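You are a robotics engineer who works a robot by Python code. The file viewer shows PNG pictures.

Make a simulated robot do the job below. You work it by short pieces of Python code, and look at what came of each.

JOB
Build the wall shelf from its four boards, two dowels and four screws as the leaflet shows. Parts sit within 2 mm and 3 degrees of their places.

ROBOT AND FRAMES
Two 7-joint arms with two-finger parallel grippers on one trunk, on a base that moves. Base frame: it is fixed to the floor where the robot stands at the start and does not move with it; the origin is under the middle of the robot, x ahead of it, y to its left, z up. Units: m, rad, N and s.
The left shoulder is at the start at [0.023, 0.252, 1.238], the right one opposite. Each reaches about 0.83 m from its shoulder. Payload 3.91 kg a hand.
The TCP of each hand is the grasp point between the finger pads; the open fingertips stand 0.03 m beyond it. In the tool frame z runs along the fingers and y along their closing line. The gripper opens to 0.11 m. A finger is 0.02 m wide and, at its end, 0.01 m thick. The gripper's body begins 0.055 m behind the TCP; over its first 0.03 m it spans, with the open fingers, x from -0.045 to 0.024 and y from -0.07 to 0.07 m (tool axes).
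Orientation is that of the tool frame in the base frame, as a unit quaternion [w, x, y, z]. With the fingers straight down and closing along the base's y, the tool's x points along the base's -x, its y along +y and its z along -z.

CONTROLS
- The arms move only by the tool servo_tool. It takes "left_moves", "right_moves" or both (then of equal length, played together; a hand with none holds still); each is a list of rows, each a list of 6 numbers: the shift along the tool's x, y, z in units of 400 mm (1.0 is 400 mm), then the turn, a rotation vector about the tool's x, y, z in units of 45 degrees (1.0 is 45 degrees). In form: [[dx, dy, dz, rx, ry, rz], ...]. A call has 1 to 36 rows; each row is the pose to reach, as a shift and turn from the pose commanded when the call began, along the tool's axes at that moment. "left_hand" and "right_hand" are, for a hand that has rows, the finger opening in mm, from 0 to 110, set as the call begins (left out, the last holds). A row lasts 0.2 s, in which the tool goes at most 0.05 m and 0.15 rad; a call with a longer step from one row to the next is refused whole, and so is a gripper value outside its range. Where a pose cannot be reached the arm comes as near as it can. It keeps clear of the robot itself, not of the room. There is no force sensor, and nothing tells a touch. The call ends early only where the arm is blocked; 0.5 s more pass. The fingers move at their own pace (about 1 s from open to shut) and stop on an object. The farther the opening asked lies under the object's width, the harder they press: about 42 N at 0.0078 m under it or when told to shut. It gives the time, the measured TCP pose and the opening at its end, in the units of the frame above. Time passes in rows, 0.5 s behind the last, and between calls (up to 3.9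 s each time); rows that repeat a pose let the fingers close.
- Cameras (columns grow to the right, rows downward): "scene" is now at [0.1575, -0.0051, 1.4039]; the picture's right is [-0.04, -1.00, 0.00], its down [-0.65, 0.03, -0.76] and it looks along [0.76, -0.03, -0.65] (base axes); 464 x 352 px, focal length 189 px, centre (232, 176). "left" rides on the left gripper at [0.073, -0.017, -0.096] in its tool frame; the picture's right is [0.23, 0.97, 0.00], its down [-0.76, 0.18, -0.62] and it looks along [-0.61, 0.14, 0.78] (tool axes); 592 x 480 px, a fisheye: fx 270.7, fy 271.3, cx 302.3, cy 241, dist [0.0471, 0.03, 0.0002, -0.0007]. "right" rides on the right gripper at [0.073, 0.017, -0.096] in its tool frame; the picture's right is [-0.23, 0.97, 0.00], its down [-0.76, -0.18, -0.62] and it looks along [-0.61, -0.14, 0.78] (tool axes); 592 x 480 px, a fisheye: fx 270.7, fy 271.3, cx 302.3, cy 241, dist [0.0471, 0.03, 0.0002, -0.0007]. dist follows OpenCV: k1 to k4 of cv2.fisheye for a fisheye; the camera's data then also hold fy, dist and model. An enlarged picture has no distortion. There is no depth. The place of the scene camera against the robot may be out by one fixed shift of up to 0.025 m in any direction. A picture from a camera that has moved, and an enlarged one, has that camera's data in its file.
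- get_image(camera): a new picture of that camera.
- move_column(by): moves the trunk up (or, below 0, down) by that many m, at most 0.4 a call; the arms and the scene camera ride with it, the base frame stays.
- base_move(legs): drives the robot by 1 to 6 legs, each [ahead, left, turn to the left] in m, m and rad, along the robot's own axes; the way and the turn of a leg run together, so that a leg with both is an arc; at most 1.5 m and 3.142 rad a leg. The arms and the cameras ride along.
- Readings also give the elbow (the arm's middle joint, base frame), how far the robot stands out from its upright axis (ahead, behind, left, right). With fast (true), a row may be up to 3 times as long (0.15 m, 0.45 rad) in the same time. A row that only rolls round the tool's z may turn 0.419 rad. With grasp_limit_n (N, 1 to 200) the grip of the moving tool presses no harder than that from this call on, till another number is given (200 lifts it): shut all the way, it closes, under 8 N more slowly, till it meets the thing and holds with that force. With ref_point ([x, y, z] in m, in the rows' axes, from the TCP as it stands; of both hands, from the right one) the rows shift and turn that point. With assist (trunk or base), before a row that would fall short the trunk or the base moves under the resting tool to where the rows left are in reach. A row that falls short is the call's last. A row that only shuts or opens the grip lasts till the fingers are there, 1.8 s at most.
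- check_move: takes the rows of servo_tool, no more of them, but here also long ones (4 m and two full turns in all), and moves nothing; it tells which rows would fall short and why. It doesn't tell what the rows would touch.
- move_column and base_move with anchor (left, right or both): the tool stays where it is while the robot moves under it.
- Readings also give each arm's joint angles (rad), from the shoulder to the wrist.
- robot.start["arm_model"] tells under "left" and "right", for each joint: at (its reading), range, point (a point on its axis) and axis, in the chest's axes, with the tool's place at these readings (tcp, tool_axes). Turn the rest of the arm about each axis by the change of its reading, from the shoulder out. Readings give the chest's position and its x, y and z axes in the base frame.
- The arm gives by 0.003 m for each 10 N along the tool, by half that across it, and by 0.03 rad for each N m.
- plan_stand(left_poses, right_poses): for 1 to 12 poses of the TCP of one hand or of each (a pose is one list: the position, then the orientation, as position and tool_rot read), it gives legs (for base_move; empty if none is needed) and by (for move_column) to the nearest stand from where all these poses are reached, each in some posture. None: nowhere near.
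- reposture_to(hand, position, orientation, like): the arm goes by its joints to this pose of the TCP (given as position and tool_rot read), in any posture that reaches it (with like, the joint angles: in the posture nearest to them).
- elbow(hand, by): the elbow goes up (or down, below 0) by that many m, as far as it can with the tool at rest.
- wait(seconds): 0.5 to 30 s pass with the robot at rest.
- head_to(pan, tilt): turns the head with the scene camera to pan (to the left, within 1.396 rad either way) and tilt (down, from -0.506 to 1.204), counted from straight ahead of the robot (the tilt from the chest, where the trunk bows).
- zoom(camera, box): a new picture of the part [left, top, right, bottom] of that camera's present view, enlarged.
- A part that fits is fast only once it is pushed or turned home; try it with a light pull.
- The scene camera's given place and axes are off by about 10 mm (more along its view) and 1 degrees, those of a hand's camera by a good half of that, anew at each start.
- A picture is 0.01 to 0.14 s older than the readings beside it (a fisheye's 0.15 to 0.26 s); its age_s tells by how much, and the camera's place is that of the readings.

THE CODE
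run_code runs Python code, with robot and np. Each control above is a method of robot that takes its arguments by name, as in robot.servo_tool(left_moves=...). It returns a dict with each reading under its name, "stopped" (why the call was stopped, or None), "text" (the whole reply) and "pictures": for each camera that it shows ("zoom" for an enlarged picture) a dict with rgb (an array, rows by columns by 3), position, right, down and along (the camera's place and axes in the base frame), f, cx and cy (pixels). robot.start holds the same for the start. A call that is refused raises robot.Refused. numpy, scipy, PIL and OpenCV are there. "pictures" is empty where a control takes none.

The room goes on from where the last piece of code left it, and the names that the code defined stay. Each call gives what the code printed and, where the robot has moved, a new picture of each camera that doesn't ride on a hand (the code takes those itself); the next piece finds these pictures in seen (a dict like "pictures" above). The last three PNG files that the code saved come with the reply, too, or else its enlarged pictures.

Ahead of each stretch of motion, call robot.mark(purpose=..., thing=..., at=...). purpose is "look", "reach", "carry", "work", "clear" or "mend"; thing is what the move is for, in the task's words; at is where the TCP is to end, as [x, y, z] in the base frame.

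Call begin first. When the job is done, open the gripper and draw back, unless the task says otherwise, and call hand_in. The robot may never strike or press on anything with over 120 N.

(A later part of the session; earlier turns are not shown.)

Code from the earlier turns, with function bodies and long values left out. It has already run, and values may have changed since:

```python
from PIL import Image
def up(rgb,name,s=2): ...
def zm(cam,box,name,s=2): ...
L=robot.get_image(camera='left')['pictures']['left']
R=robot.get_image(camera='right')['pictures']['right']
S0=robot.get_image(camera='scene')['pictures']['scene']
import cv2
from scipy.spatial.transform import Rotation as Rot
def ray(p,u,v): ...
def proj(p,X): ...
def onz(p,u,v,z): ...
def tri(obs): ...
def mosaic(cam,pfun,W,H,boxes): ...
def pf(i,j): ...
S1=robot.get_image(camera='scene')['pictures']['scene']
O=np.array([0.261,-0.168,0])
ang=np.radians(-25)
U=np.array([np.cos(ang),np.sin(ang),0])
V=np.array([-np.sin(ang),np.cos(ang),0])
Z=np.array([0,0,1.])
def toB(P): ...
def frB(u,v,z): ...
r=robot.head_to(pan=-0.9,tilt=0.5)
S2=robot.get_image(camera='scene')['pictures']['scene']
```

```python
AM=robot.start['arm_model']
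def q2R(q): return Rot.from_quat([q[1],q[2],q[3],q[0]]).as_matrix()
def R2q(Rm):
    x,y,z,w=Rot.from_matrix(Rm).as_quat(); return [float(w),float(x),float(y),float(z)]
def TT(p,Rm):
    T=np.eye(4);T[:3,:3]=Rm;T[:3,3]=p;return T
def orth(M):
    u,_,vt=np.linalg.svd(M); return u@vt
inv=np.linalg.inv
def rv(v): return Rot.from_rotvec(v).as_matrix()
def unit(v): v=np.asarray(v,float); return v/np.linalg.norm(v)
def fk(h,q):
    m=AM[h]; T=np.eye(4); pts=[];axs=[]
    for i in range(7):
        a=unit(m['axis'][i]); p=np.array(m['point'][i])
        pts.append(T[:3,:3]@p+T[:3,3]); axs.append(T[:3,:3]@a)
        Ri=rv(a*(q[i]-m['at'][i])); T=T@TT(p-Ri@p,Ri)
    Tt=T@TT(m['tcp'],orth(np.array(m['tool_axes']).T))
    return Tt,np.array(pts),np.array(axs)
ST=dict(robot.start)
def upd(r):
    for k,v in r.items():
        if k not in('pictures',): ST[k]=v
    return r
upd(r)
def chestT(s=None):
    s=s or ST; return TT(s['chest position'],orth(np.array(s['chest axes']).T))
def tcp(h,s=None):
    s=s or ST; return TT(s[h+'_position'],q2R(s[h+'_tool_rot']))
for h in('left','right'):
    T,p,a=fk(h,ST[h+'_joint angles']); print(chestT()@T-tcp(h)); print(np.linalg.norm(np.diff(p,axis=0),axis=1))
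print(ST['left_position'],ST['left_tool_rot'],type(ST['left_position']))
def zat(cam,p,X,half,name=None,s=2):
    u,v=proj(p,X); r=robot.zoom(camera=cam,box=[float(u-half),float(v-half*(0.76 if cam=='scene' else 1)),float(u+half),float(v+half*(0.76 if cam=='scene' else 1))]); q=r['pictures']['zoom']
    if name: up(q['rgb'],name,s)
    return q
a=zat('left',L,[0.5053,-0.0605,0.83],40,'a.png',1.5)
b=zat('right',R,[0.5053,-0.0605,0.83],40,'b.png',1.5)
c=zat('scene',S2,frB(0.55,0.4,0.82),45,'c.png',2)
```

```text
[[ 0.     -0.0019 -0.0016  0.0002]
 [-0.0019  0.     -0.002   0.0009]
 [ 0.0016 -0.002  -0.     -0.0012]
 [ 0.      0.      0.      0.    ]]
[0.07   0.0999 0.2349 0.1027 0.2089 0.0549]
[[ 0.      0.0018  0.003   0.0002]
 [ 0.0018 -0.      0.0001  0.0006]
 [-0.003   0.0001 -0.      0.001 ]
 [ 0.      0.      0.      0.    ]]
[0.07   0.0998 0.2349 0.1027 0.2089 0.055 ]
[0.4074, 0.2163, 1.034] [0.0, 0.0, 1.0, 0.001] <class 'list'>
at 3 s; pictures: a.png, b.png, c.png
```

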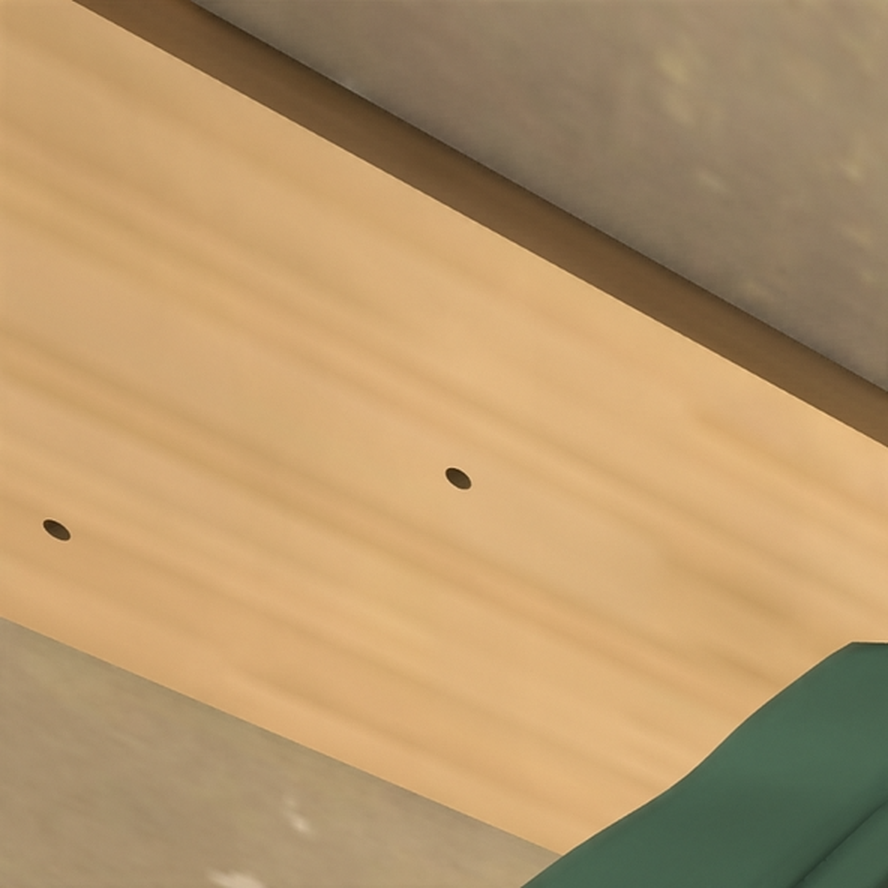

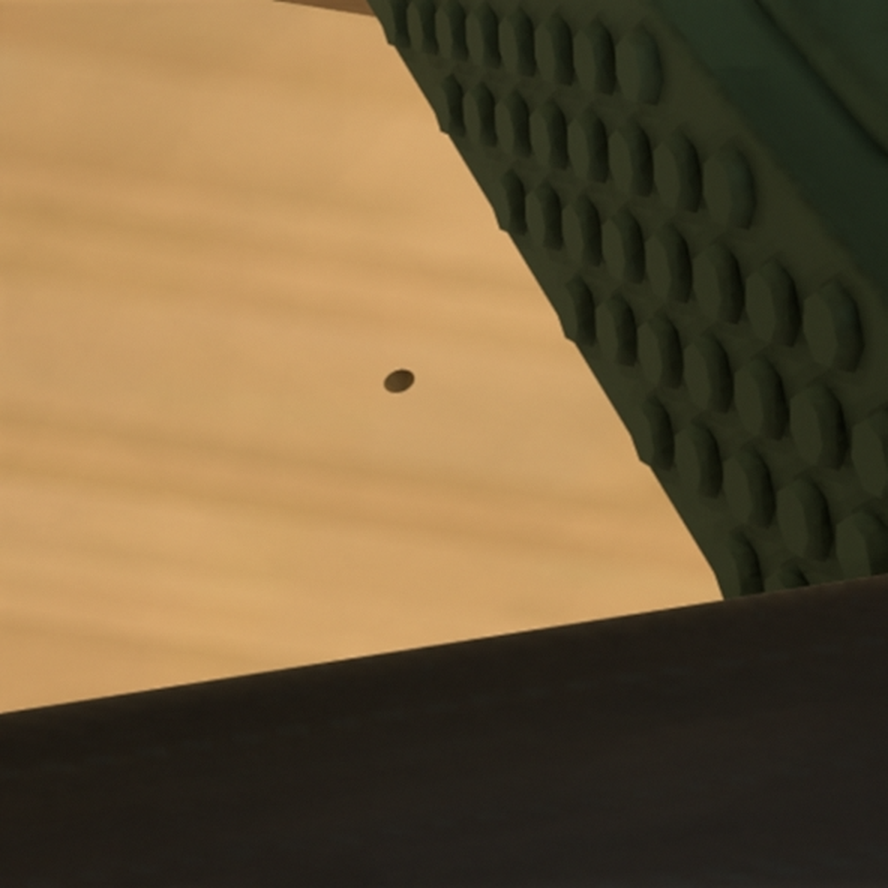

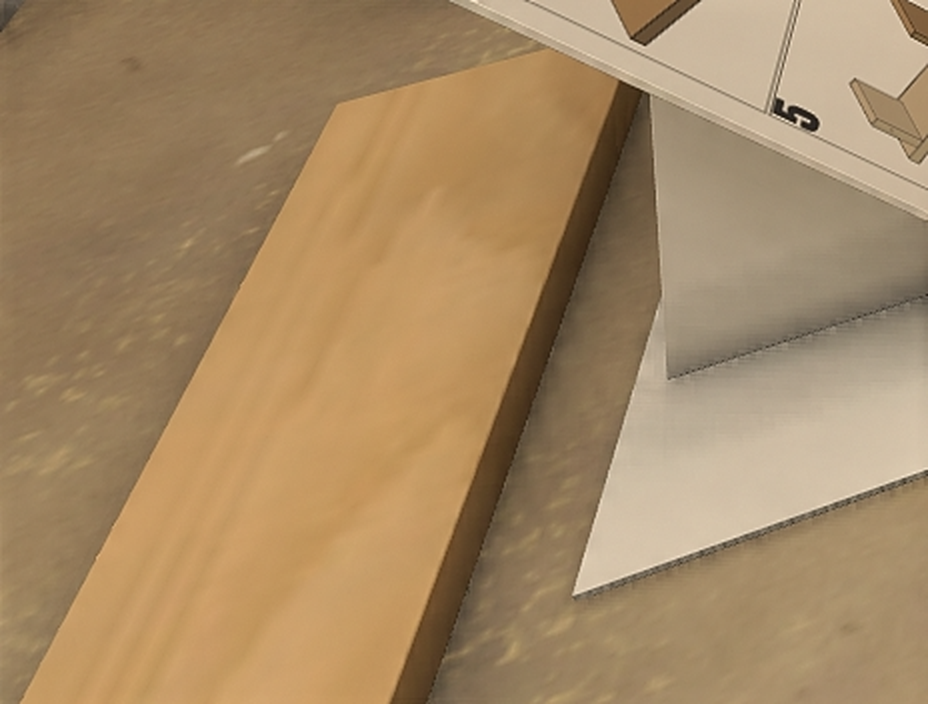

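```python
for cam,n in(('left','a.png'),('right','b.png')):
    try:
        q=zm(cam,[90,0,500,60],n,1.5); print({k:v for k,v in q.items() if k!='rgb'})
    except Exception as e: print(e)
```

```text
{'position': array([0.3343, 0.2005, 1.1299]), 'right': array([-0.2268,  0.974 , -0.0007]), 'down': array([0.7619, 0.1779, 0.6228]), 'along': array([ 0.6067,  0.1407, -0.7823]), 'f': 250.1, 'cx': 311.0, 'cy': 536.2, 'age_s': 0.205}
{'position': array([ 0.2498, -0.1575,  1.1174]), 'right': array([0.2267, 0.974 , 0.0003]), 'down': array([ 0.7605, -0.1772,  0.6246]), 'along': array([ 0.6084, -0.1414, -0.7809]), 'f': 250.1, 'cx': 311.0, 'cy': 536.2, 'age_s': 0.237}
at 3 s; pictures: a.png, b.png
```

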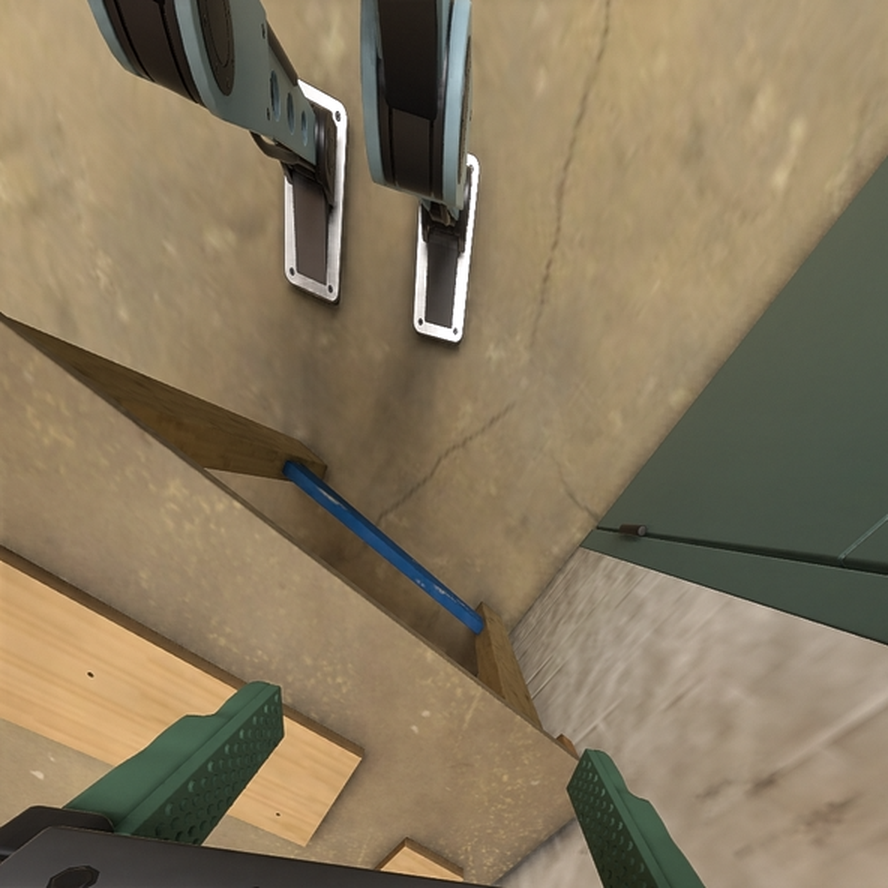

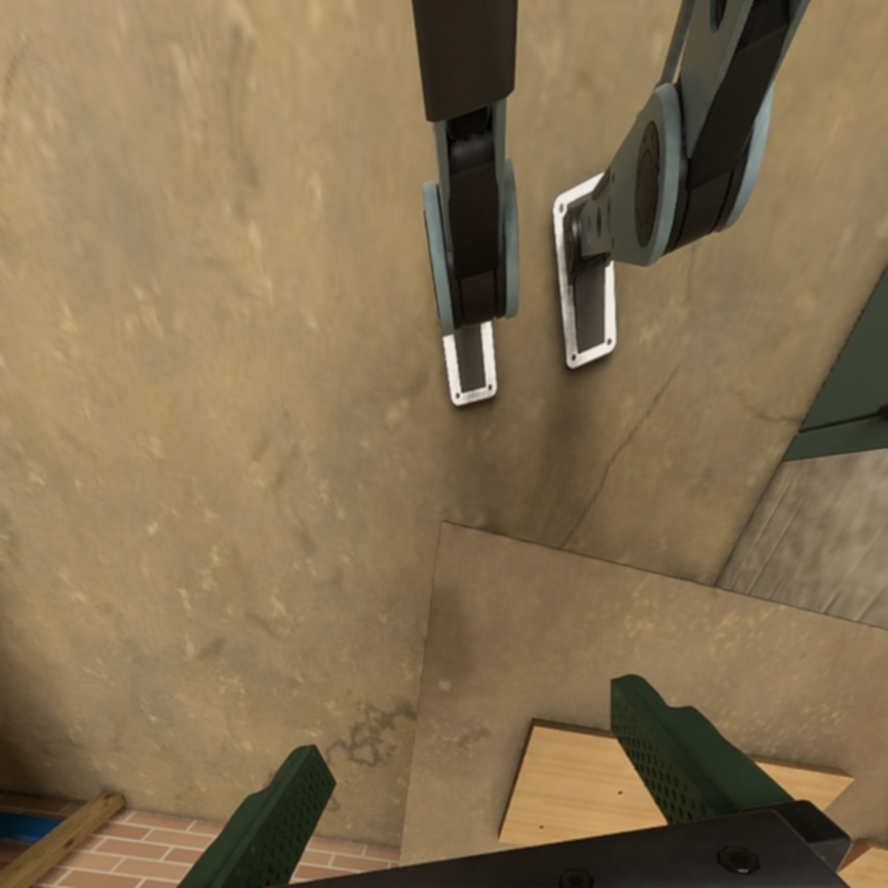

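```python
from scipy.interpolate import PchipInterpolator
from scipy.spatial.transform import Slerp
CMD={h:tcp(h) for h in('left','right')}
LOG=[]
def angle(Ra,Rb): return np.linalg.norm(Rot.from_matrix(Ra.T@Rb).as_rotvec())
def toolR(z,x=None,y=None):
    z=unit(z)
    if x is not None:
        x=np.asarray(x,float); x=unit(x-z*(x@z)); y=np.cross(z,x)
    else:
        y=np.asarray(y,float); y=unit(y-z*(y@z)); x=np.cross(y,z)
    return np.stack([x,y,z],1)
def curve(keys):
    c=[0]
    for a,b in zip(keys[:-1],keys[1:]): c.append(c[-1]+max(np.linalg.norm(a[:3,3]-b[:3,3])/0.05,angle(a[:3,:3],b[:3,:3])/0.15,1e-3))
    c=np.array(c)/c[-1]; P=np.array([k[:3,3] for k in keys])
    if len(keys)>2:
        from scipy.interpolate import CubicHermiteSpline
        d=np.diff(P,axis=0)/np.diff(c)[:,None]; m=np.zeros_like(P); m[0]=d[0]; m[-1]=d[-1]
        for i in range(1,len(P)-1):
            l0,l1=np.linalg.norm(P[i]-P[i-1]),np.linalg.norm(P[i+1]-P[i])
            w=(l1**2+1e-9)/(l0**2+l1**2+2e-9); m[i]=w*d[i-1]+(1-w)*d[i]
        fp=CubicHermiteSpline(c,P,m)
    else: fp=lambda s:P[0]+(P[1]-P[0])*s
    sl=Slerp(c,Rot.from_matrix([k[:3,:3] for k in keys]))
    return lambda s:TT(fp(float(np.clip(s,0,1))),sl(float(np.clip(s,0,1))).as_matrix())
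def sample(fs,v=0.045,w=0.14,nmin=1):
    # fs: dict hand->function of s ; eased rows within the step limits
    S=np.linspace(0,1,121); Ts={h:[f(s) for s in S] for h,f in fs.items()}
    c=np.zeros(len(S))
    for i in range(1,len(S)):
        c[i]=c[i-1]+max(1e-6,*[max(np.linalg.norm(T[i][:3,3]-T[i-1][:3,3])/v,angle(T[i][:3,:3],T[i-1][:3,:3])/w) for T in Ts.values()])
    n=max(nmin,int(np.ceil(c[-1])))
    while True:
        k=np.arange(n); wt=np.minimum(1,np.minimum((k+1)/2.5,(n-k)/3.5)); 
        if c[-1]/wt.sum()*wt.max()<=1.0: break
        n+=1
    ss=np.interp(np.cumsum(wt)/wt.sum()*c[-1],c,S)
    return {h:[f(s) for s in ss] for h,f in fs.items()}
def rows(T0,Ts):
    out=[]
    for T in Ts:
        D=inv(T0)@T; out.append([float(x) for x in np.r_[D[:3,3]/0.4,Rot.from_matrix(D[:3,:3]).as_rotvec()/(np.pi/4)]])
    return out
def perr(A,B): return np.r_[(A[:3,3]-B[:3,3])*1000,Rot.from_matrix(A[:3,:3]@B[:3,:3].T).as_rotvec()*1000]
def play(seq,grip=None,quiet=False,**kw):
    n=len(next(iter(seq.values()))); i=0; r=None
    while i<n:
        j=min(n,i+36)
        while any(sum(angle(a[:3,:3],b[:3,:3]) for a,b in zip([CMD[h]]+seq[h][i:j-1],seq[h][i:j]))>3.1 and max(angle(CMD[h][:3,:3],b[:3,:3]) for b in seq[h][i:j])>3.0 for h in seq): j-=1
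        a={h+'_moves':rows(CMD[h],seq[h][i:j]) for h in seq}
        if grip and i==0:
            for h,g in grip.items(): a[h+'_hand']=g
        r=upd(robot.servo_tool(**a,**kw))
        if r['stopped']:
            print('STOPPED',r['stopped']); print(r['text'])
            for h in seq: CMD[h]=tcp(h)
            return r
        for h in seq: CMD[h]=seq[h][j-1].copy()
        i=j
    LOG.append(({k:v for k,v in r.items() if k not in('pictures','text')},{h:CMD[h].copy() for h in CMD}))
    if not quiet:
        for h in seq: print(h,'B',toB(tcp(h)[:3,3]),'err',perr(tcp(h),CMD[h]).round(1),'w',ST[h+'_width'],'elb',toB(ST[h+'_elbow']).round(3),'q',ST[h+'_joint angles'])
    return r
def plan(left=None,right=None,v=0.045,w=0.14,nmin=1):
    fs={}
    for h,k in(('left',left),('right',right)):
        if k is None: continue
        fs[h]=k if callable(k) else curve([CMD[h]]+(k if isinstance(k,list) else [k]))
    return sample(fs,v,w,nmin)
def go(left=None,right=None,v=0.045,w=0.14,grip=None,nmin=1,**kw): return play(plan(left,right,v,w,nmin),grip,**kw)
def chk(seq):
    a={}
    for h in seq:
        s=seq[h]; 
        if len(s)>36: s=[s[int(round(i))] for i in np.linspace(0,len(s)-1,36)]
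        a[h+'_moves']=rows(CMD[h],s)
    print(robot.check_move(**a)['text'])
def sync():
    for h in CMD: CMD[h]=tcp(h)
def baseleg(p0,p1):
    d=np.array(p1[:2])-np.array(p0[:2]); f=p1[2]-p0[2]; a=-(p0[2]+f/2); k=1 if abs(f)<1e-6 else (f/2)/np.sin(f/2)
    return [float(k*(np.cos(a)*d[0]-np.sin(a)*d[1])),float(k*(np.sin(a)*d[0]+np.cos(a)*d[1])),float(f)]
def standW(u,v,th): p=frB(u,v,0); return [p[0],p[1],ang+np.radians(th)]
def standB(): x,y,h=ST['robot x, y, heading']; return np.r_[toB([x,y,0])[:2],np.degrees(h-ang)]
def drive(stands,**kw):
    p=list(ST['robot x, y, heading']); legs=[]
    for s in stands: q=standW(*s); legs.append(baseleg(p,q)); p=q
    r=upd(robot.base_move(legs=legs,**kw)); sync(); print('stopped',r['stopped'],'stand',standB(),'chest',ST['chest position'],ST['chest axes'][0]); return r
def ik(h,Tw,C,q0,elb=None,we=0.0,it=60):
    Tt=inv(C)@Tw; q=np.array(q0,float); rg=np.array(AM[h]['range'])
    for _ in range(it):
        T,p,a=fk(h,q); e=np.r_[Tt[:3,3]-T[:3,3],0.25*Rot.from_matrix(Tt[:3,:3]@T[:3,:3].T).as_rotvec()]
        J=np.vstack([np.cross(a,T[:3,3]-p).T,0.25*a.T]); Jp=J.T@inv(J@J.T+1e-5*np.eye(6)); dq=Jp@e
        if elb is not None and _<it-8:
            Je=np.cross(a,p[3]-p).T; Je[:,3:]=0; N=np.eye(7)-Jp@J; dq+=N@(Je.T@((inv(C)@np.r_[elb,1])[:3]-p[3]))*8
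        n=np.abs(dq).max(); q=np.clip(q+dq*min(1,0.3/max(n,1e-9)),rg[:,0],rg[:,1])
        if n<1e-5: break
    T,p,a=fk(h,q); pw=p@C[:3,:3].T+C[:3,3]
    return q,np.linalg.norm(e),pw
def simpath(h,Ts,C=None,q0=None,every=3):
    C=chestT() if C is None else C; q=ST[h+'_joint angles'] if q0 is None else q0
    for i,T in enumerate(Ts):
        q,e,pw=ik(h,T,C,q)
        if i%every==0 or i==len(Ts)-1: print(i,'e%.4f'%e,q.round(2),'elb',toB(pw[3]).round(2),'wr',toB(pw[5]).round(2))
    return q
robot.mark(purpose='reach',thing='shelf board',at=[float(x) for x in frB(0.24,0.3,1.03)])
print(standB())
r=drive([(-0.17,0.08,0)])
print(r['text'])
r=upd(robot.head_to(pan=0.35,tilt=0.68))
```

```text
[-0.3064  0.0421 25.0573]
stopped stopped in leg 1: the robot was blocked (the scanner: something stands in an arm's way); the commanded pose is now the measured one stand [-0.2766  0.0615 19.2704] chest [0.0368, -0.0001, 1.2429] [0.97, -0.0999, -0.2215]
clock: 6.3
left_position: [0.4603, 0.1743, 1.0322]
left_tool_rot: [-0.001, 0.051, 0.999, 0.0]
left_width: 0.11
left_joint angles: [1.59, 0.862, -1.372, 2.039, 1.473, -1.669, 1.161]
left_elbow: [0.3388, 0.4584, 1.1952]
right_position: [0.3356, -0.2069, 1.0228]
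right_tool_rot: [-0.001, 0.052, 0.999, 0.0]
right_width: 0.1102
right_joint angles: [1.354, 0.785, -1.182, 2.327, -1.754, 1.827, -1.682]
right_elbow: [0.2414, -0.4921, 1.1427]
trunk travel left (down, up): [-0.491, 0.023]
robot x, y, heading: [0.0363, 0.0046, -0.1]
stands out: [0.456, 0.28, 0.554, 0.541]
chest position: [0.0368, -0.0001, 1.2429]
chest axes: [[0.97, -0.0999, -0.2215], [0.1024, 0.9947, 0.0], [0.2203, -0.0227, 0.9752]]
head pan, tilt: [-0.901, 0.499]
stopped in leg 1: the robot was blocked (the scanner: something stands in an arm's way); the commanded pose is now the measured one
at 8 s; pictures: scene
```

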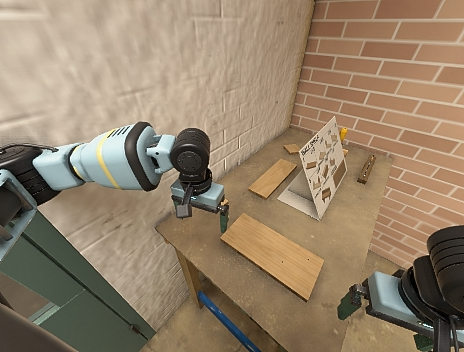

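```python
robot.mark(purpose='reach',thing='shelf board',at=[float(x) for x in frB(0.24,0.26,1.03)])
r=drive([(-0.17,0.035,0)])
print(r['text'])
def snap(cam): return robot.get_image(camera=cam)['pictures'][cam]
S3=snap('scene'); L3=snap('left'); R3=snap('right')
up(S3['rgb'],'a.png',2.5); up(L3['rgb'],'b.png',1.6)
```

```text
stopped stopped in leg 1: the robot was blocked (the scanner: something stands in the base's way); the commanded pose is now the measured one stand [-0.2542  0.0542 14.8014] chest [0.0562, -0.0137, 1.2438] [0.9599, -0.1719, -0.2215]
clock: 11.3
left_position: [0.492, 0.1288, 1.0332]
left_tool_rot: [0.0, 0.087, 0.996, 0.0]
left_width: 0.11
left_joint angles: [1.59, 0.862, -1.372, 2.039, 1.473, -1.669, 1.161]
left_elbow: [0.3938, 0.4185, 1.1971]
right_position: [0.3379, -0.2418, 1.0231]
right_tool_rot: [0.001, 0.089, 0.996, 0.0]
right_width: 0.1102
right_joint angles: [1.354, 0.785, -1.182, 2.327, -1.754, 1.827, -1.682]
right_elbow: [0.2232, -0.5184, 1.1396]
trunk travel left (down, up): [-0.491, 0.023]
robot x, y, heading: [0.0535, -0.0114, -0.178]
stands out: [0.456, 0.28, 0.554, 0.541]
chest position: [0.0562, -0.0137, 1.2438]
chest axes: [[0.9599, -0.1719, -0.2215], [0.1763, 0.9843, 0.0], [0.218, -0.039, 0.9752]]
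head pan, tilt: [0.351, 0.681]
stopped in leg 1: the robot was blocked (the scanner: something stands in the base's way); the commanded pose is now the measured one
at 11 s; pictures: scene, a.png, b.png
```

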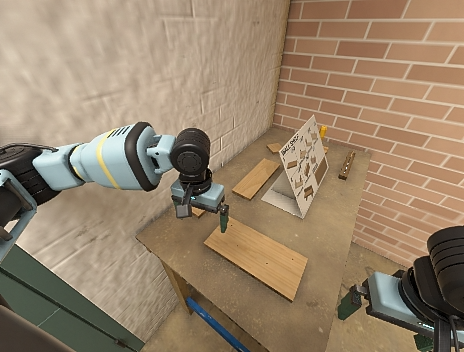

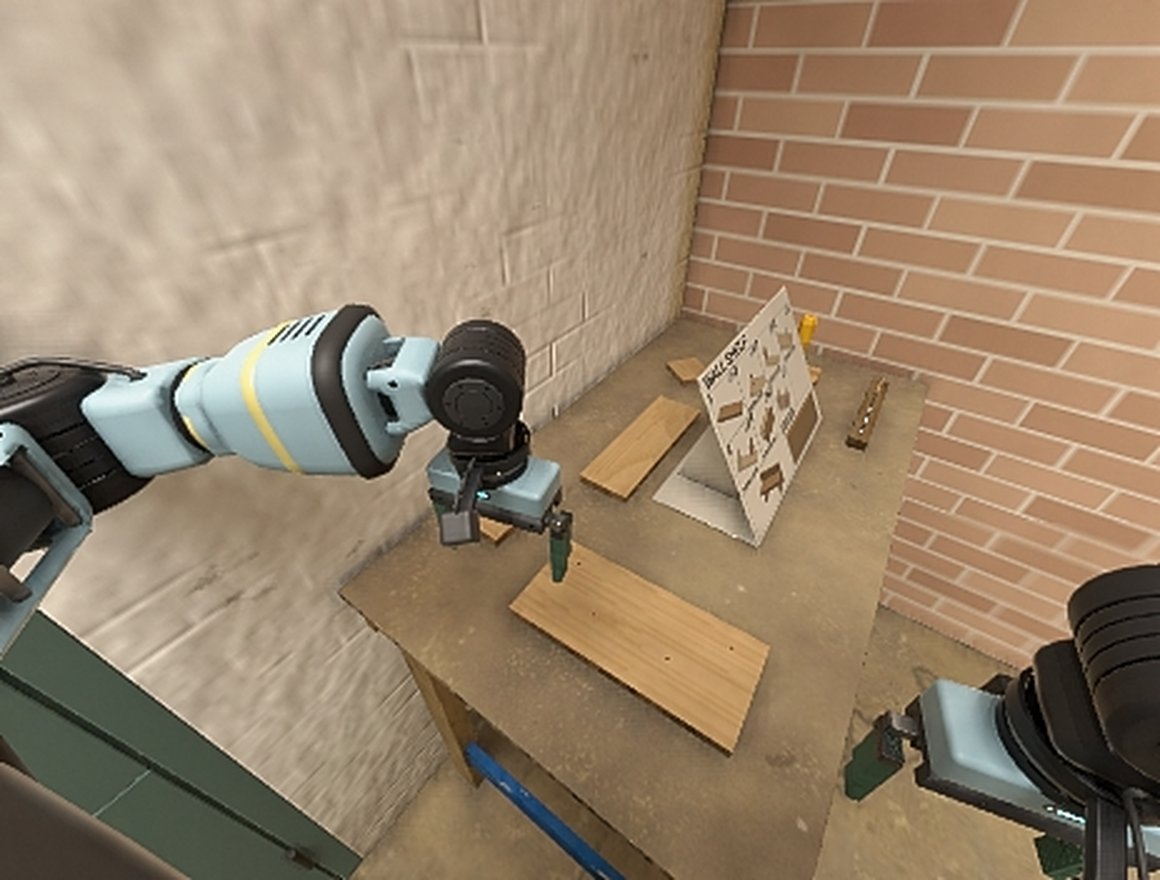

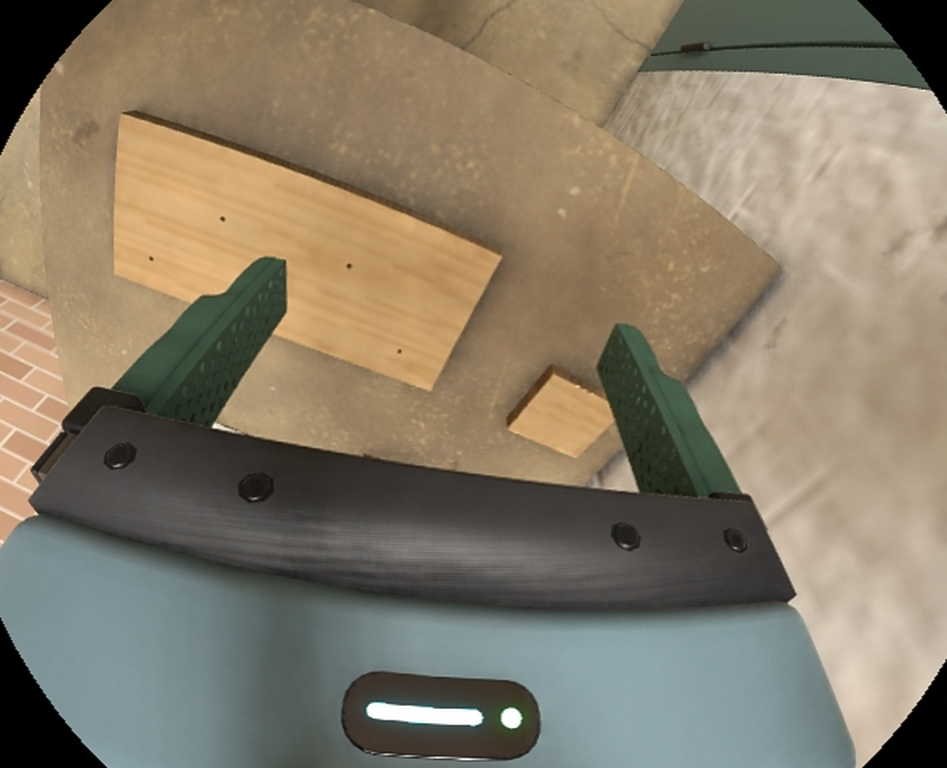

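```python
robot.mark(purpose='reach',thing='shelf board',at=[float(x) for x in frB(0.17,0.21,0.95)])
r=drive([(-0.258,0.054,-8)])
if not r['stopped']:
    r=upd(robot.move_column(by=-0.08)); sync(); print(r['text'])
```

```text
stopped None stand [-0.2586  0.05   -7.7159] chest [0.0511, -0.0119, 1.2427] [0.8213, -0.5257, -0.2216]
clock: 14.6
left_position: [0.5088, -0.0489, 0.9539]
left_tool_rot: [0.002, 0.281, 0.96, 0.0]
left_width: 0.11
left_joint angles: [1.478, 0.813, -0.942, 2.189, 1.381, -1.948, 1.223]
left_elbow: [0.5439, 0.237, 1.0381]
right_position: [0.2246, -0.3316, 0.9442]
right_tool_rot: [0.002, 0.281, 0.96, -0.001]
right_width: 0.1102
right_joint angles: [1.464, 0.756, -1.044, 2.463, -1.74, 1.953, -1.574]
right_elbow: [0.0435, -0.5604, 1.026]
trunk travel left (down, up): [-0.411, 0.103]
robot x, y, heading: [0.0478, -0.0135, -0.571]
stands out: [0.454, 0.287, 0.553, 0.537]
chest position: [0.0844, -0.0334, 1.1564]
chest axes: [[0.7589, -0.4862, -0.4332], [0.5395, 0.842, 0.0], [0.3647, -0.2337, 0.9013]]
head pan, tilt: [0.351, 0.681]
at 15 s; pictures: scene
```

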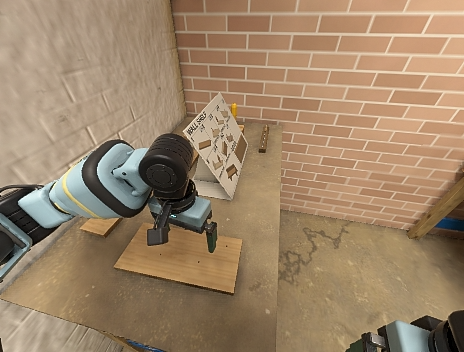

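```python
from scipy import ndimage as ndi
CAL={c:np.eye(4) for c in('left','right','scene')}
def camT(p): return TT(p['position'],orth(np.stack([p['right'],p['down'],p['along']],1)))
def withT(p,T):
    q=dict(p); q['position']=T[:3,3]; q['right'],q['down'],q['along']=T[:3,0],T[:3,1],T[:3,2]; return q
def cor(p): return withT(p,p['T0']@CAL[p['cam']])
STAND=[0]
def tag(p,cam):
    p['cam']=cam; p['T0']=camT(p); p['stand']=STAND[0]; p['st']={k:v for k,v in ST.items() if k not in('text','pictures','arm_model')}; p['cmd']={h:CMD[h].copy() for h in CMD}; p['key']=(cam,ST['clock']); return p
def snap(cam): return cor(tag(robot.get_image(camera=cam)['pictures'][cam],cam))
def zbox(cam,box): return cor(tag(robot.zoom(camera=cam,box=[float(b) for b in box])['pictures']['zoom'],cam))
def zpt(p,X,half=None):
    cam=p['cam']; h,w=p['rgb'].shape[:2]; half=half or (39 if cam=='scene' else 45); hv=half*(0.758 if cam=='scene' else 1)
    u,v=proj(p,X); u=np.clip(u,half,w-half); v=np.clip(v,hv,h-hv)
    return zbox(cam,[u-half,v-hv,u+half,v+hv])
def blob(p,X,rad=0.0022,search=0.012,dark=True):
    uv=proj(p,X); d=(np.asarray(X)-p['position'])@p['along']; r=max(1.2,rad*p['f']/d); s=search*p['f']/d
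    g=p['rgb'].astype(float)[...,:2].mean(2); g=g if dark else 255-g
    resp=ndi.gaussian_filter(g,r*1.6)-ndi.gaussian_filter(g,r*0.6)
    yy,xx=np.mgrid[:g.shape[0],:g.shape[1]]; m=np.hypot(xx+.5-uv[0],yy+.5-uv[1])<s
    if not m.any(): return None
    i=np.argmax(np.where(m,resp,-1e9)); y0,x0=np.unravel_index(i,g.shape)
    rr=np.hypot(xx-x0,yy-y0); bg=np.median(g[(rr>r*1.9)&(rr<r*2.8)]); lo=np.percentile(g[rr<r*0.6+.5],70)
    w=np.clip((bg-g)/(bg-lo+1e-6),0,1); w=np.clip((w-0.25)/0.5,0,1)*(rr<r*2.0)
    lab,_=ndi.label(w>0); w=w*(lab==lab[y0,x0])
    if w.sum()<1e-3 or bg-lo<20: return None
    u=(w*xx).sum()/w.sum(); v=(w*yy).sum()/w.sum(); C=np.cov(np.stack([xx[w>0],yy[w>0]]),aweights=w[w>0],bias=True)
    return u+.5,v+.5,4*np.sqrt(np.linalg.eigvalsh(C))*d/p['f'],bg-lo
def raycam(p,u,v):
    o,d=ray(p,u,v); return camT(p)[:3,:3].T@d
PTS={'h%d'%i:np.array(x) for i,x in enumerate([[0.6253,0.0712,0.83],[0.5482,0.0371,0.83],[0.5053,-0.0605,0.83],[0.5327,-0.14,0.83]])}
OBS=[]
def tiles(items,name='a.png',size=220,cols=6,win=None):
    ims=[]
    for p,u,v,t in items:
        w=win or 55; im=Image.fromarray(p['rgb']).transform((size,size),Image.EXTENT,(u-w,v-w,u+w,v+w),Image.BICUBIC); a=np.array(im)
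        cv2.drawMarker(a,(size//2,size//2),(0,255,255),cv2.MARKER_CROSS,9,1); cv2.putText(a,t,(3,14),0,0.5,(255,0,0),1); ims.append(a)
    if not ims: return
    cols=min(cols,len(ims))
    while len(ims)%cols: ims.append(np.zeros_like(ims[0]))
    Image.fromarray(np.vstack([np.hstack(ims[i:i+cols]) for i in range(0,len(ims),cols)])).save(name)
def visible(p,X,mg=8):
    if (X-p['position'])@p['along']<0.02: return False
    u,v=proj(p,X); h,w=p['rgb'].shape[:2]; return mg<u<w-mg and mg<v<h-mg
def grab(cams,ids,search=0.014,name='a.png'):
    it=[];new=[]
    for c in cams:
        p=snap(c)
        for k in ids:
            if not visible(p,PTS[k]): continue
            z=zpt(p,PTS[k]); b=blob(z,PTS[k],search=search)
            if b is None: continue
            ok=0.0032<b[2][1]<0.0075 and b[3]>40
            it.append((z,b[0],b[1],'%d %s %s %s'%(len(new),c,k,'' if ok else 'BAD')))
            if ok:
                new.append(dict(cam=c,T0=z['T0'],key=z['key'],stand=z['stand'],id=k,d=raycam(z,b[0],b[1]),st=z['st'],cmd=z['cmd']))
                print(c,k,(b[2]*1000).round(1),((onz(z,b[0],b[1],PTS[k][2])-PTS[k])*1000).round(1))
    tiles(it,name); return new
STAND[0]=2
new=grab(['left','right','scene'],list(PTS))
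L4=snap('left'); R4=snap('right'); up(np.hstack([L4['rgb'],R4['rgb']]),'b.png',1.2)
for h,p in(('left',L4),('right',R4)): print(inv(tcp(h))@p['T0'], perr(chestT()@fk(h,ST[h+'_joint angles'])[0],tcp(h)))
```

```text
left h0 [3.1 4.7] [-11.  -10.8   0. ]
left h1 [3.7 4.6] [ -9.1 -10.8   0. ]
left h2 [4.1 4.4] [-6.5 -9.6  0. ]
left h3 [3.4 4.4] [-5.3 -9.   0. ]
right h3 [2.4 5.9] [-17.   -4.6   0. ]
scene h1 [3.5 4.7] [ 1.6 -4.5  0. ]
scene h2 [3.8 4.3] [ 1.9 -4.2  0. ]
scene h3 [3.7 4.1] [ 1.8 -3.9  0. ]
[[ 0.2275 -0.762  -0.6063  0.0724]
 [ 0.9738  0.1789  0.1406 -0.018 ]
 [ 0.0013 -0.6224  0.7827 -0.0971]
 [ 0.      0.      0.      1.    ]] [-0.5232  1.3183  0.4935 -0.8893  0.3067  0.0412]
[[-0.2263 -0.7612 -0.6078  0.073 ]
 [ 0.9741 -0.1754 -0.1429  0.0166]
 [ 0.0022 -0.6243  0.7812 -0.0943]
 [ 0.      0.      0.      1.    ]] [-0.5267  1.1376 -1.3211 -2.0053  0.2023 -0.5873]
at 15 s; pictures: a.png, b.png
```

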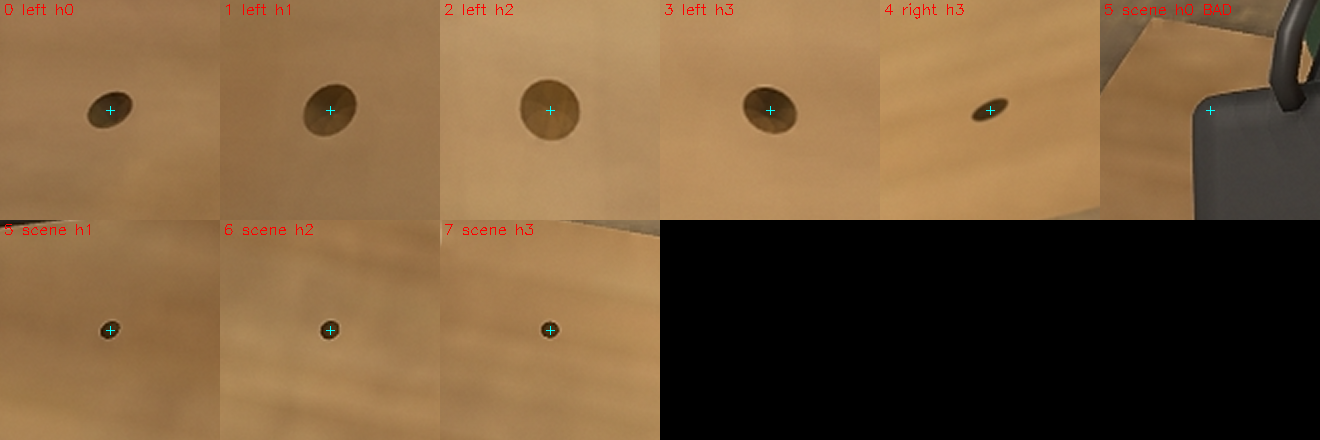

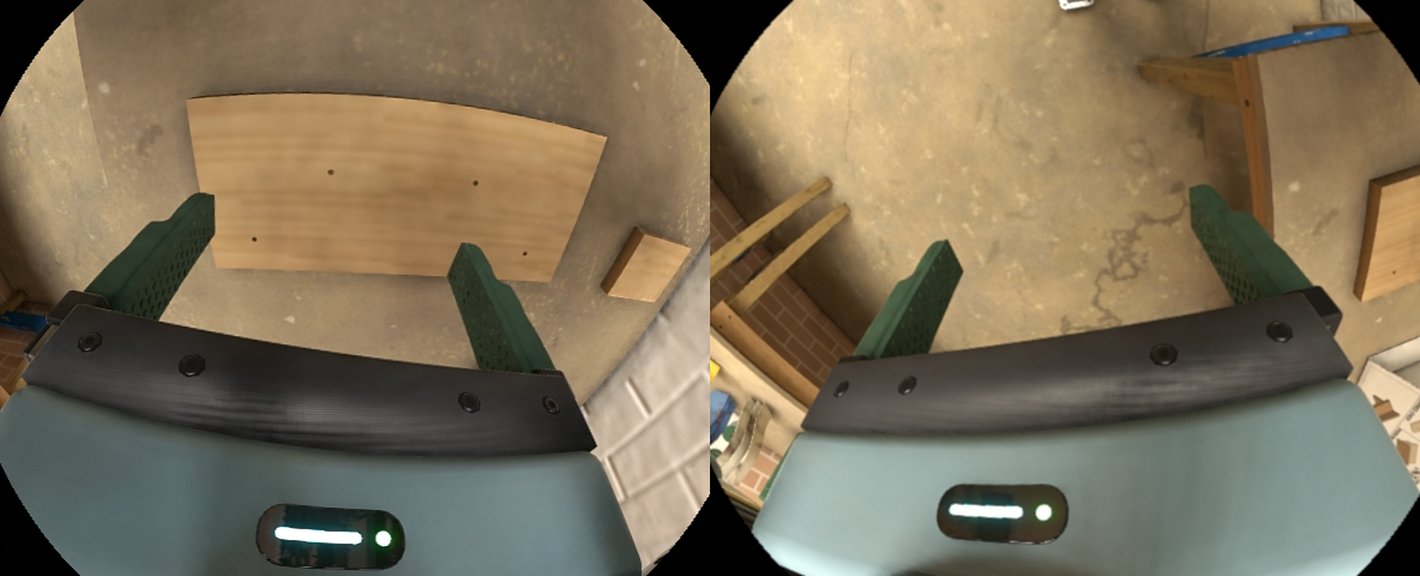

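```python
OBS+=new
def addold(p,cam,stand,offs):
    for k in PTS:
        X=PTS[k]+offs
        if not visible(p,X): continue
        b=blob(p,X,search=0.009)
        if b and b[3]>25 and b[2][1]<0.012:
            print(cam,stand,k,np.round(np.array(b[:2])*1.6),b[3]); yield dict(cam=cam,T0=camT(p),key=(cam,'s%d'%stand),stand=stand,id=k,d=raycam(p,b[0],b[1]),w=0.5)
o=np.array([-0.004,-0.005,0])
old=list(addold(L,'left',0,o))+list(addold(R,'right',0,o))+list(addold(L3,'left',1,o))
def Rtilt(d,t,camup=True):
    d=unit(d); t=np.radians(t); z=d*np.sin(t)-Z*np.cos(t); x=d*np.cos(t)+Z*np.sin(t)
    return toolR(z,x=x if camup else -x)
zt=0.815
Tg=TT(frB(0.506,0.429,zt+0.031),Rtilt(U,45))
Tpre=TT(frB(0.44,0.429,zt+0.11),Rtilt(U,45))
Tm=TT(frB(0.29,0.34,0.965),toolR(U*0.45-Z,x=V))
seq=plan(left=[Tm,Tpre]); print(len(seq['left']))
q=simpath('left',seq['left']); simpath('left',[Tg],q0=q)
chk(seq)
```

```text
left 0 h2 [135. 265.] 27.400000000000006
right 0 h2 [653. 372.] 36.5
right 0 h3 [569. 411.] 42.5
left 1 h0 [399. 351.] 43.45000000000002
left 1 h1 [349. 266.] 57.900000000000006
left 1 h2 [223. 219.] 57.900000000000006
left 1 h3 [151. 259.] 49.849999999999994
25
0 e0.0000 [ 1.49  0.82 -0.95  2.18  1.37 -1.95  1.16] elb [0.08 0.49 1.04] wr [0.18 0.22 1.14]
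3 e0.0000 [ 1.52  0.9  -0.98  2.16  1.28 -1.91  0.69] elb [0.07 0.51 1.05] wr [0.18 0.24 1.15]
6 e0.0000 [ 1.54  1.01 -1.    2.15  1.18 -1.81  0.18] elb [0.05 0.54 1.07] wr [0.19 0.27 1.15]
9 e0.0000 [ 1.54  1.12 -1.01  2.11  1.12 -1.62 -0.32] elb [0.03 0.56 1.08] wr [0.2  0.31 1.14]
12 e0.0000 [ 1.54  1.18 -1.04  2.03  1.07 -1.47 -0.8 ] elb [0.01 0.57 1.09] wr [0.22 0.35 1.13]
15 e0.0000 [ 1.56  1.17 -1.1   1.93  0.97 -1.36 -1.24] elb [0.02 0.57 1.09] wr [0.24 0.36 1.12]
18 e0.0000 [ 1.56  1.17 -1.16  1.81  0.88 -1.19 -1.66] elb [0.02 0.57 1.09] wr [0.27 0.38 1.09]
21 e0.0000 [ 1.57  1.15 -1.21  1.66  0.86 -0.98 -2.11] elb [0.02 0.56 1.09] wr [0.29 0.41 1.07]
24 e0.0000 [ 1.59  1.13 -1.25  1.56  0.89 -0.86 -2.4 ] elb [0.03 0.56 1.09] wr [0.31 0.43 1.06]
0 e0.0000 [ 1.55  0.87 -1.29  1.09  0.95 -0.65 -2.58] elb [0.08 0.5  1.05] wr [0.37 0.43 0.98]
every row is in reach
at 15 s; pictures: scene
```

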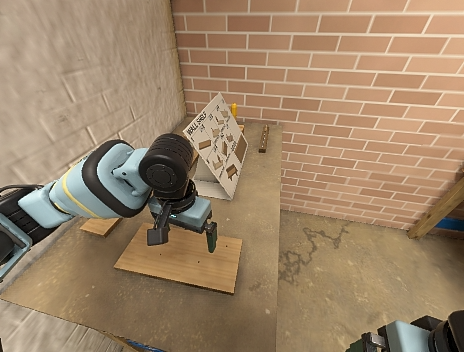

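```python
OBS+=old
Tm=TT(frB(0.31,0.31,0.955),toolR(U*0.45-Z,x=V))
seq=plan(left=[Tm,Tpre]); q=simpath('left',seq['left']); q=simpath('left',[Tg],q0=q)
Tsh=TT(frB(0.5385,0.431,zt+0.0085),np.stack([U,V,Z],1))   # shelf centre frame
G=inv(Tg)@Tsh
def shelfpose(u,v,z,roll,yaw=0): return TT(frB(u,v,z),rv(Z*np.radians(yaw))@rv(U*np.radians(roll))@np.stack([U,V,Z],1))
keys=[Tg]+[s@inv(G) for s in (shelfpose(0.52,0.43,0.87,0),shelfpose(0.36,0.40,0.91,0),shelfpose(0.25,0.24,0.95,-40,-4),shelfpose(0.19,0.07,0.97,-90,-8))]
s2=sample({'left':curve(keys)}); print('carry'); q=simpath('left',s2['left'],q0=q)
Sh=shelfpose(0.19,0.07,0.97,-90,-8)
for tl in (0,20,35):
  for cu in (1,-1):
    a=Sh[:3,0]; n=Sh[:3,2]; t=np.radians(tl); z=n*np.cos(t)+a*np.sin(t); Rr=toolR(z,x=cu*a)
    Tr=TT(Sh[:3,3]+a*0.02-z*0.024,Rr); print('right',tl,cu)
    s3=plan(right=Tr); simpath('right',s3['right'],every=100)
```

```text
0 e0.0000 [ 1.49  0.81 -0.95  2.18  1.36 -1.95  1.16] elb [0.08 0.49 1.04] wr [0.18 0.21 1.14]
3 e0.0000 [ 1.53  0.87 -1.    2.13  1.26 -1.91  0.69] elb [0.08 0.5  1.05] wr [0.19 0.23 1.14]
6 e0.0000 [ 1.56  0.94 -1.04  2.09  1.15 -1.81  0.2 ] elb [0.07 0.52 1.07] wr [0.21 0.25 1.14]
9 e0.0000 [ 1.57  1.02 -1.07  2.04  1.08 -1.63 -0.29] elb [0.05 0.54 1.08] wr [0.22 0.29 1.13]
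12 e0.0000 [ 1.59  1.07 -1.11  1.96  1.03 -1.48 -0.77] elb [0.04 0.55 1.08] wr [0.24 0.32 1.12]
15 e0.0000 [ 1.61  1.09 -1.17  1.87  0.94 -1.36 -1.2 ] elb [0.04 0.55 1.09] wr [0.26 0.34 1.11]
18 e0.0000 [ 1.62  1.12 -1.23  1.78  0.87 -1.19 -1.64] elb [0.03 0.56 1.09] wr [0.28 0.37 1.09]
21 e0.0000 [ 1.63  1.14 -1.28  1.65  0.86 -0.97 -2.09] elb [0.03 0.56 1.09] wr [0.29 0.4  1.07]
24 e0.0000 [ 1.64  1.14 -1.31  1.56  0.9  -0.84 -2.38] elb [0.03 0.56 1.09] wr [0.31 0.43 1.06]
0 e0.0000 [ 1.59  0.88 -1.35  1.09  0.97 -0.63 -2.56] elb [0.08 0.5  1.06] wr [0.37 0.43 0.98]
carry
0 e0.0000 [ 1.61  0.91 -1.35  1.16  0.96 -0.67 -2.53] elb [0.08 0.51 1.06] wr [0.37 0.43 1.  ]
3 e0.0000 [ 1.62  1.2  -1.32  1.7   0.85 -0.87 -2.28] elb [0.01 0.57 1.1 ] wr [0.28 0.42 1.06]
6 e0.0000 [ 1.55  1.44 -1.31  2.17  0.76 -0.89 -1.96] elb [-0.06  0.61  1.12] wr [0.16 0.4  1.08]
9 e0.0000 [ 1.5   1.49 -1.3   2.4   0.7  -0.7  -1.57] elb [-0.07  0.61  1.13] wr [0.11 0.37 1.08]
12 e0.0000 [ 1.37  1.41 -1.29  2.5   0.29 -0.53 -0.99] elb [-0.05  0.61  1.1 ] wr [0.07 0.33 1.05]
15 e0.0000 [ 1.04  1.19 -1.13  2.48 -0.29 -0.48 -0.4 ] elb [-0.03  0.58  1.03] wr [0.06 0.28 1.  ]
18 e0.0000 [ 0.83  0.99 -1.01  2.43 -0.56 -0.44 -0.21] elb [-0.04  0.54  0.96] wr [0.05 0.25 0.97]
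right 0 1
0 e0.0000 [ 1.47  0.75 -1.05  2.47 -1.77  1.95 -1.61] elb [-0.03 -0.44  1.02] wr [ 0.03 -0.16  1.13]
24 e0.2113 [ 1.56  0.57 -1.52  1.71 -2.86 -0.47 -3.  ] elb [ 0.01 -0.39  1.02] wr [ 0.19 -0.15  0.96]
right 0 -1
0 e0.0000 [ 1.45  0.76 -1.02  2.45 -1.74  1.91 -1.6 ] elb [-0.04 -0.44  1.02] wr [ 0.04 -0.17  1.13]
13 e0.0000 [ 0.95  0.28 -0.66  1.76 -1.37  0.88 -2.61] elb [-0.07 -0.3   0.87] wr [ 0.18 -0.14  0.97]
right 20 1
0 e0.0000 [ 1.48  0.74 -1.06  2.47 -1.77  1.96 -1.6 ] elb [-0.03 -0.44  1.02] wr [ 0.03 -0.16  1.13]
22 e0.2868 [ 2.68 -0.4  -2.57  2.23 -2.86  1.84 -1.04] elb [ 0.04 -0.09  1.31] wr [ 0.02 -0.02  1.01]
right 20 -1
0 e0.0000 [ 1.45  0.76 -1.02  2.45 -1.75  1.91 -1.59] elb [-0.04 -0.44  1.02] wr [ 0.04 -0.17  1.13]
13 e0.0000 [ 0.9   0.4  -0.82  2.01 -1.99  0.45 -2.04] elb [-0.09 -0.33  0.87] wr [ 0.11 -0.12  0.97]
right 35 1
0 e0.0000 [ 1.48  0.74 -1.06  2.47 -1.77  1.96 -1.6 ] elb [-0.03 -0.44  1.02] wr [ 0.03 -0.16  1.13]
21 e0.1873 [ 2.66 -0.4  -2.57  2.23 -2.86  1.7  -1.36] elb [ 0.04 -0.1   1.31] wr [ 0.01 -0.02  1.01]
right 35 -1
0 e0.0000 [ 1.45  0.76 -1.02  2.46 -1.75  1.91 -1.58] elb [-0.04 -0.44  1.02] wr [ 0.04 -0.17  1.13]
13 e0.0000 [ 0.75  0.3  -0.81  2.13 -2.77  0.51 -1.46] elb [-0.13 -0.3   0.84] wr [ 0.06 -0.09  0.97]
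at 15 s; pictures: none, as the robot has not moved
```

```python
robot.mark(purpose='reach',thing='shelf board',at=[float(x) for x in Tg[:3,3]])
s=seq['left']
r=play({'left':s[:10]})
new=grab(['left'],list(PTS),search=0.02); OBS+=new
print(simpath('left',[s[9]]))
if toB(ST['left_elbow'])[1]<0.565:
    r=play({'left':s[10:]})
    new=grab(['left'],list(PTS),search=0.02,name='c.png'); 
    L5=snap('left'); up(L5['rgb'],'b.png',1.8)
```

```text
left B [0.2887 0.2934 0.9567] err [ 0.4  0.   0.3  7.4  2.4 -3.3] w 0.11 elb [0.054 0.538 1.094] q [1.679, 1.045, -1.206, 2.039, 1.115, -1.578, -0.269]
left h1 [4.1 7.2] [ 1.4 11.5  0. ]
left h2 [3.4 5.8] [ 2.5 16.2  0. ]
left h3 [4.9 6.9] [ 0.5 20.7  0. ]
0 e0.0000 [ 1.68  1.05 -1.2   2.04  1.12 -1.57 -0.26] elb [0.05 0.54 1.1 ] wr [0.22 0.29 1.13]
[ 1.6785  1.0504 -1.203   2.043   1.1155 -1.5744 -0.2642]
left B [0.4402 0.4286 0.9244] err [ 0.  -0.5 -0.6  3.9 -1.6 -0.4] w 0.11 elb [0.032 0.56  1.106] q [1.723, 1.147, -1.44, 1.56, 0.913, -0.803, -2.342]
at 20 s; pictures: scene, a.png, b.png
```

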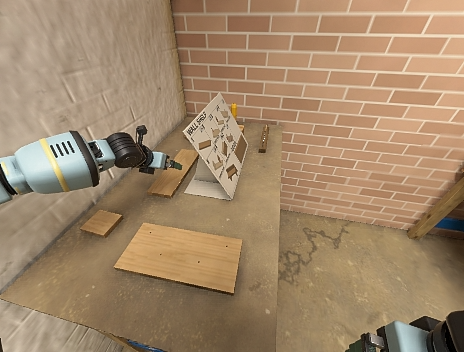

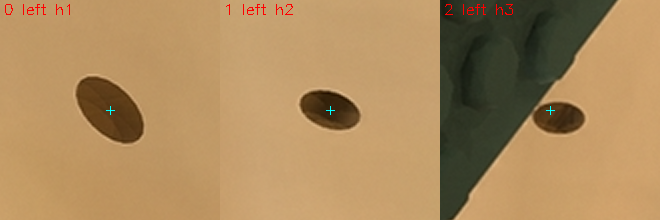

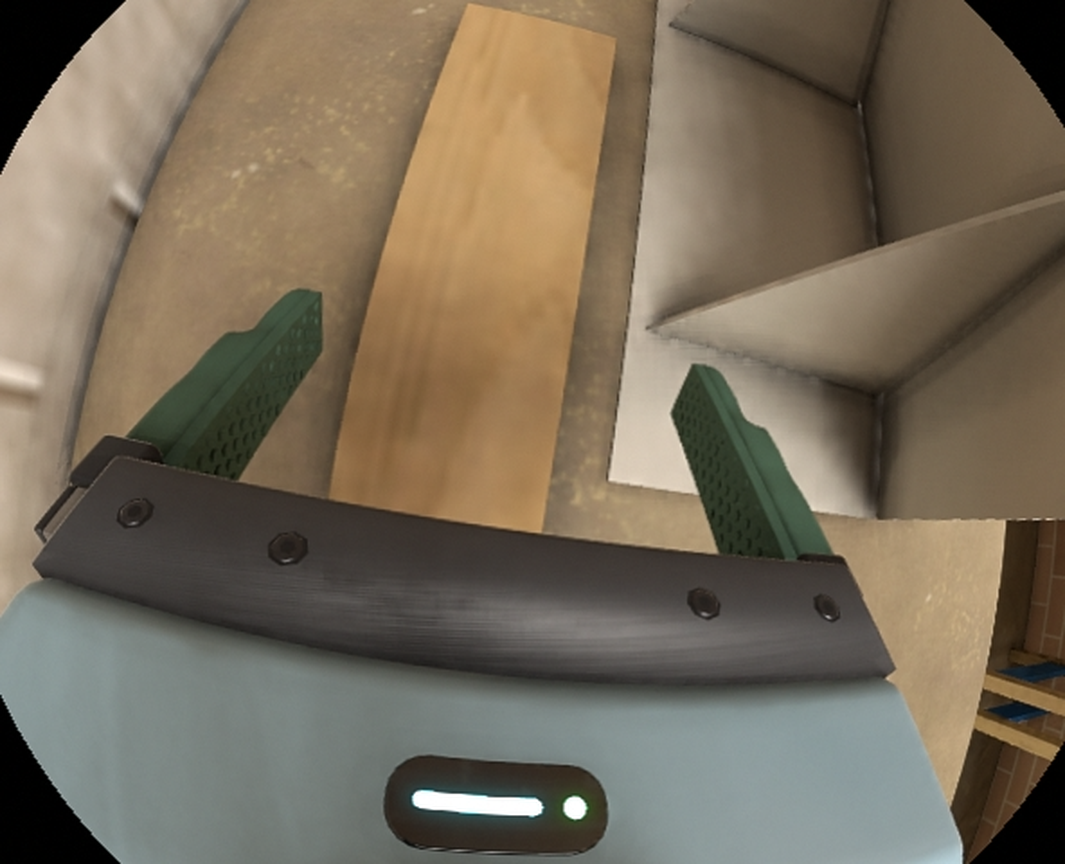

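```python
OBS.pop()
def tp(h,x): return tcp(h)[:3,:3]@np.array(x,float)+tcp(h)[:3,3]
def draw(p,pts=(),segs=(),s=1.5,col=(0,255,255)):
    a=cv2.resize(p['rgb'],None,fx=s,fy=s,interpolation=cv2.INTER_CUBIC)
    for A,B in segs:
        uv=proj(p,np.linspace(A,B,12))*s-.5
        if np.all(np.abs(uv)<1e5) and np.all((np.linspace(A,B,12)-p['position'])@p['along']>0): cv2.polylines(a,[(uv*8).astype(np.int32)],False,col,1,cv2.LINE_AA,3)
    for X in pts:
        u,v=proj(p,X)*s-.5
        if abs(u)<1e5 and abs(v)<1e5: cv2.drawMarker(a,(int(round(u)),int(round(v))),(255,0,0),cv2.MARKER_CROSS,9,1)
    return a
def save(a,n): Image.fromarray(a).save(n)
for h,n in(('left','a.png'),('right','b.png')):
    p=snap(h); ims=[]
    for sy in(-1,1):
        z=zpt(p,tp(h,[0,sy*0.055,0.015]),50)
        ims.append(draw(z,pts=[tp(h,[sx*0.01,sy*0.055,zz]) for sx in(-1,1) for zz in(0.03,0.0)],s=1.25))
    save(np.hstack(ims),n)
```

```text
at 20 s; pictures: a.png, b.png
```

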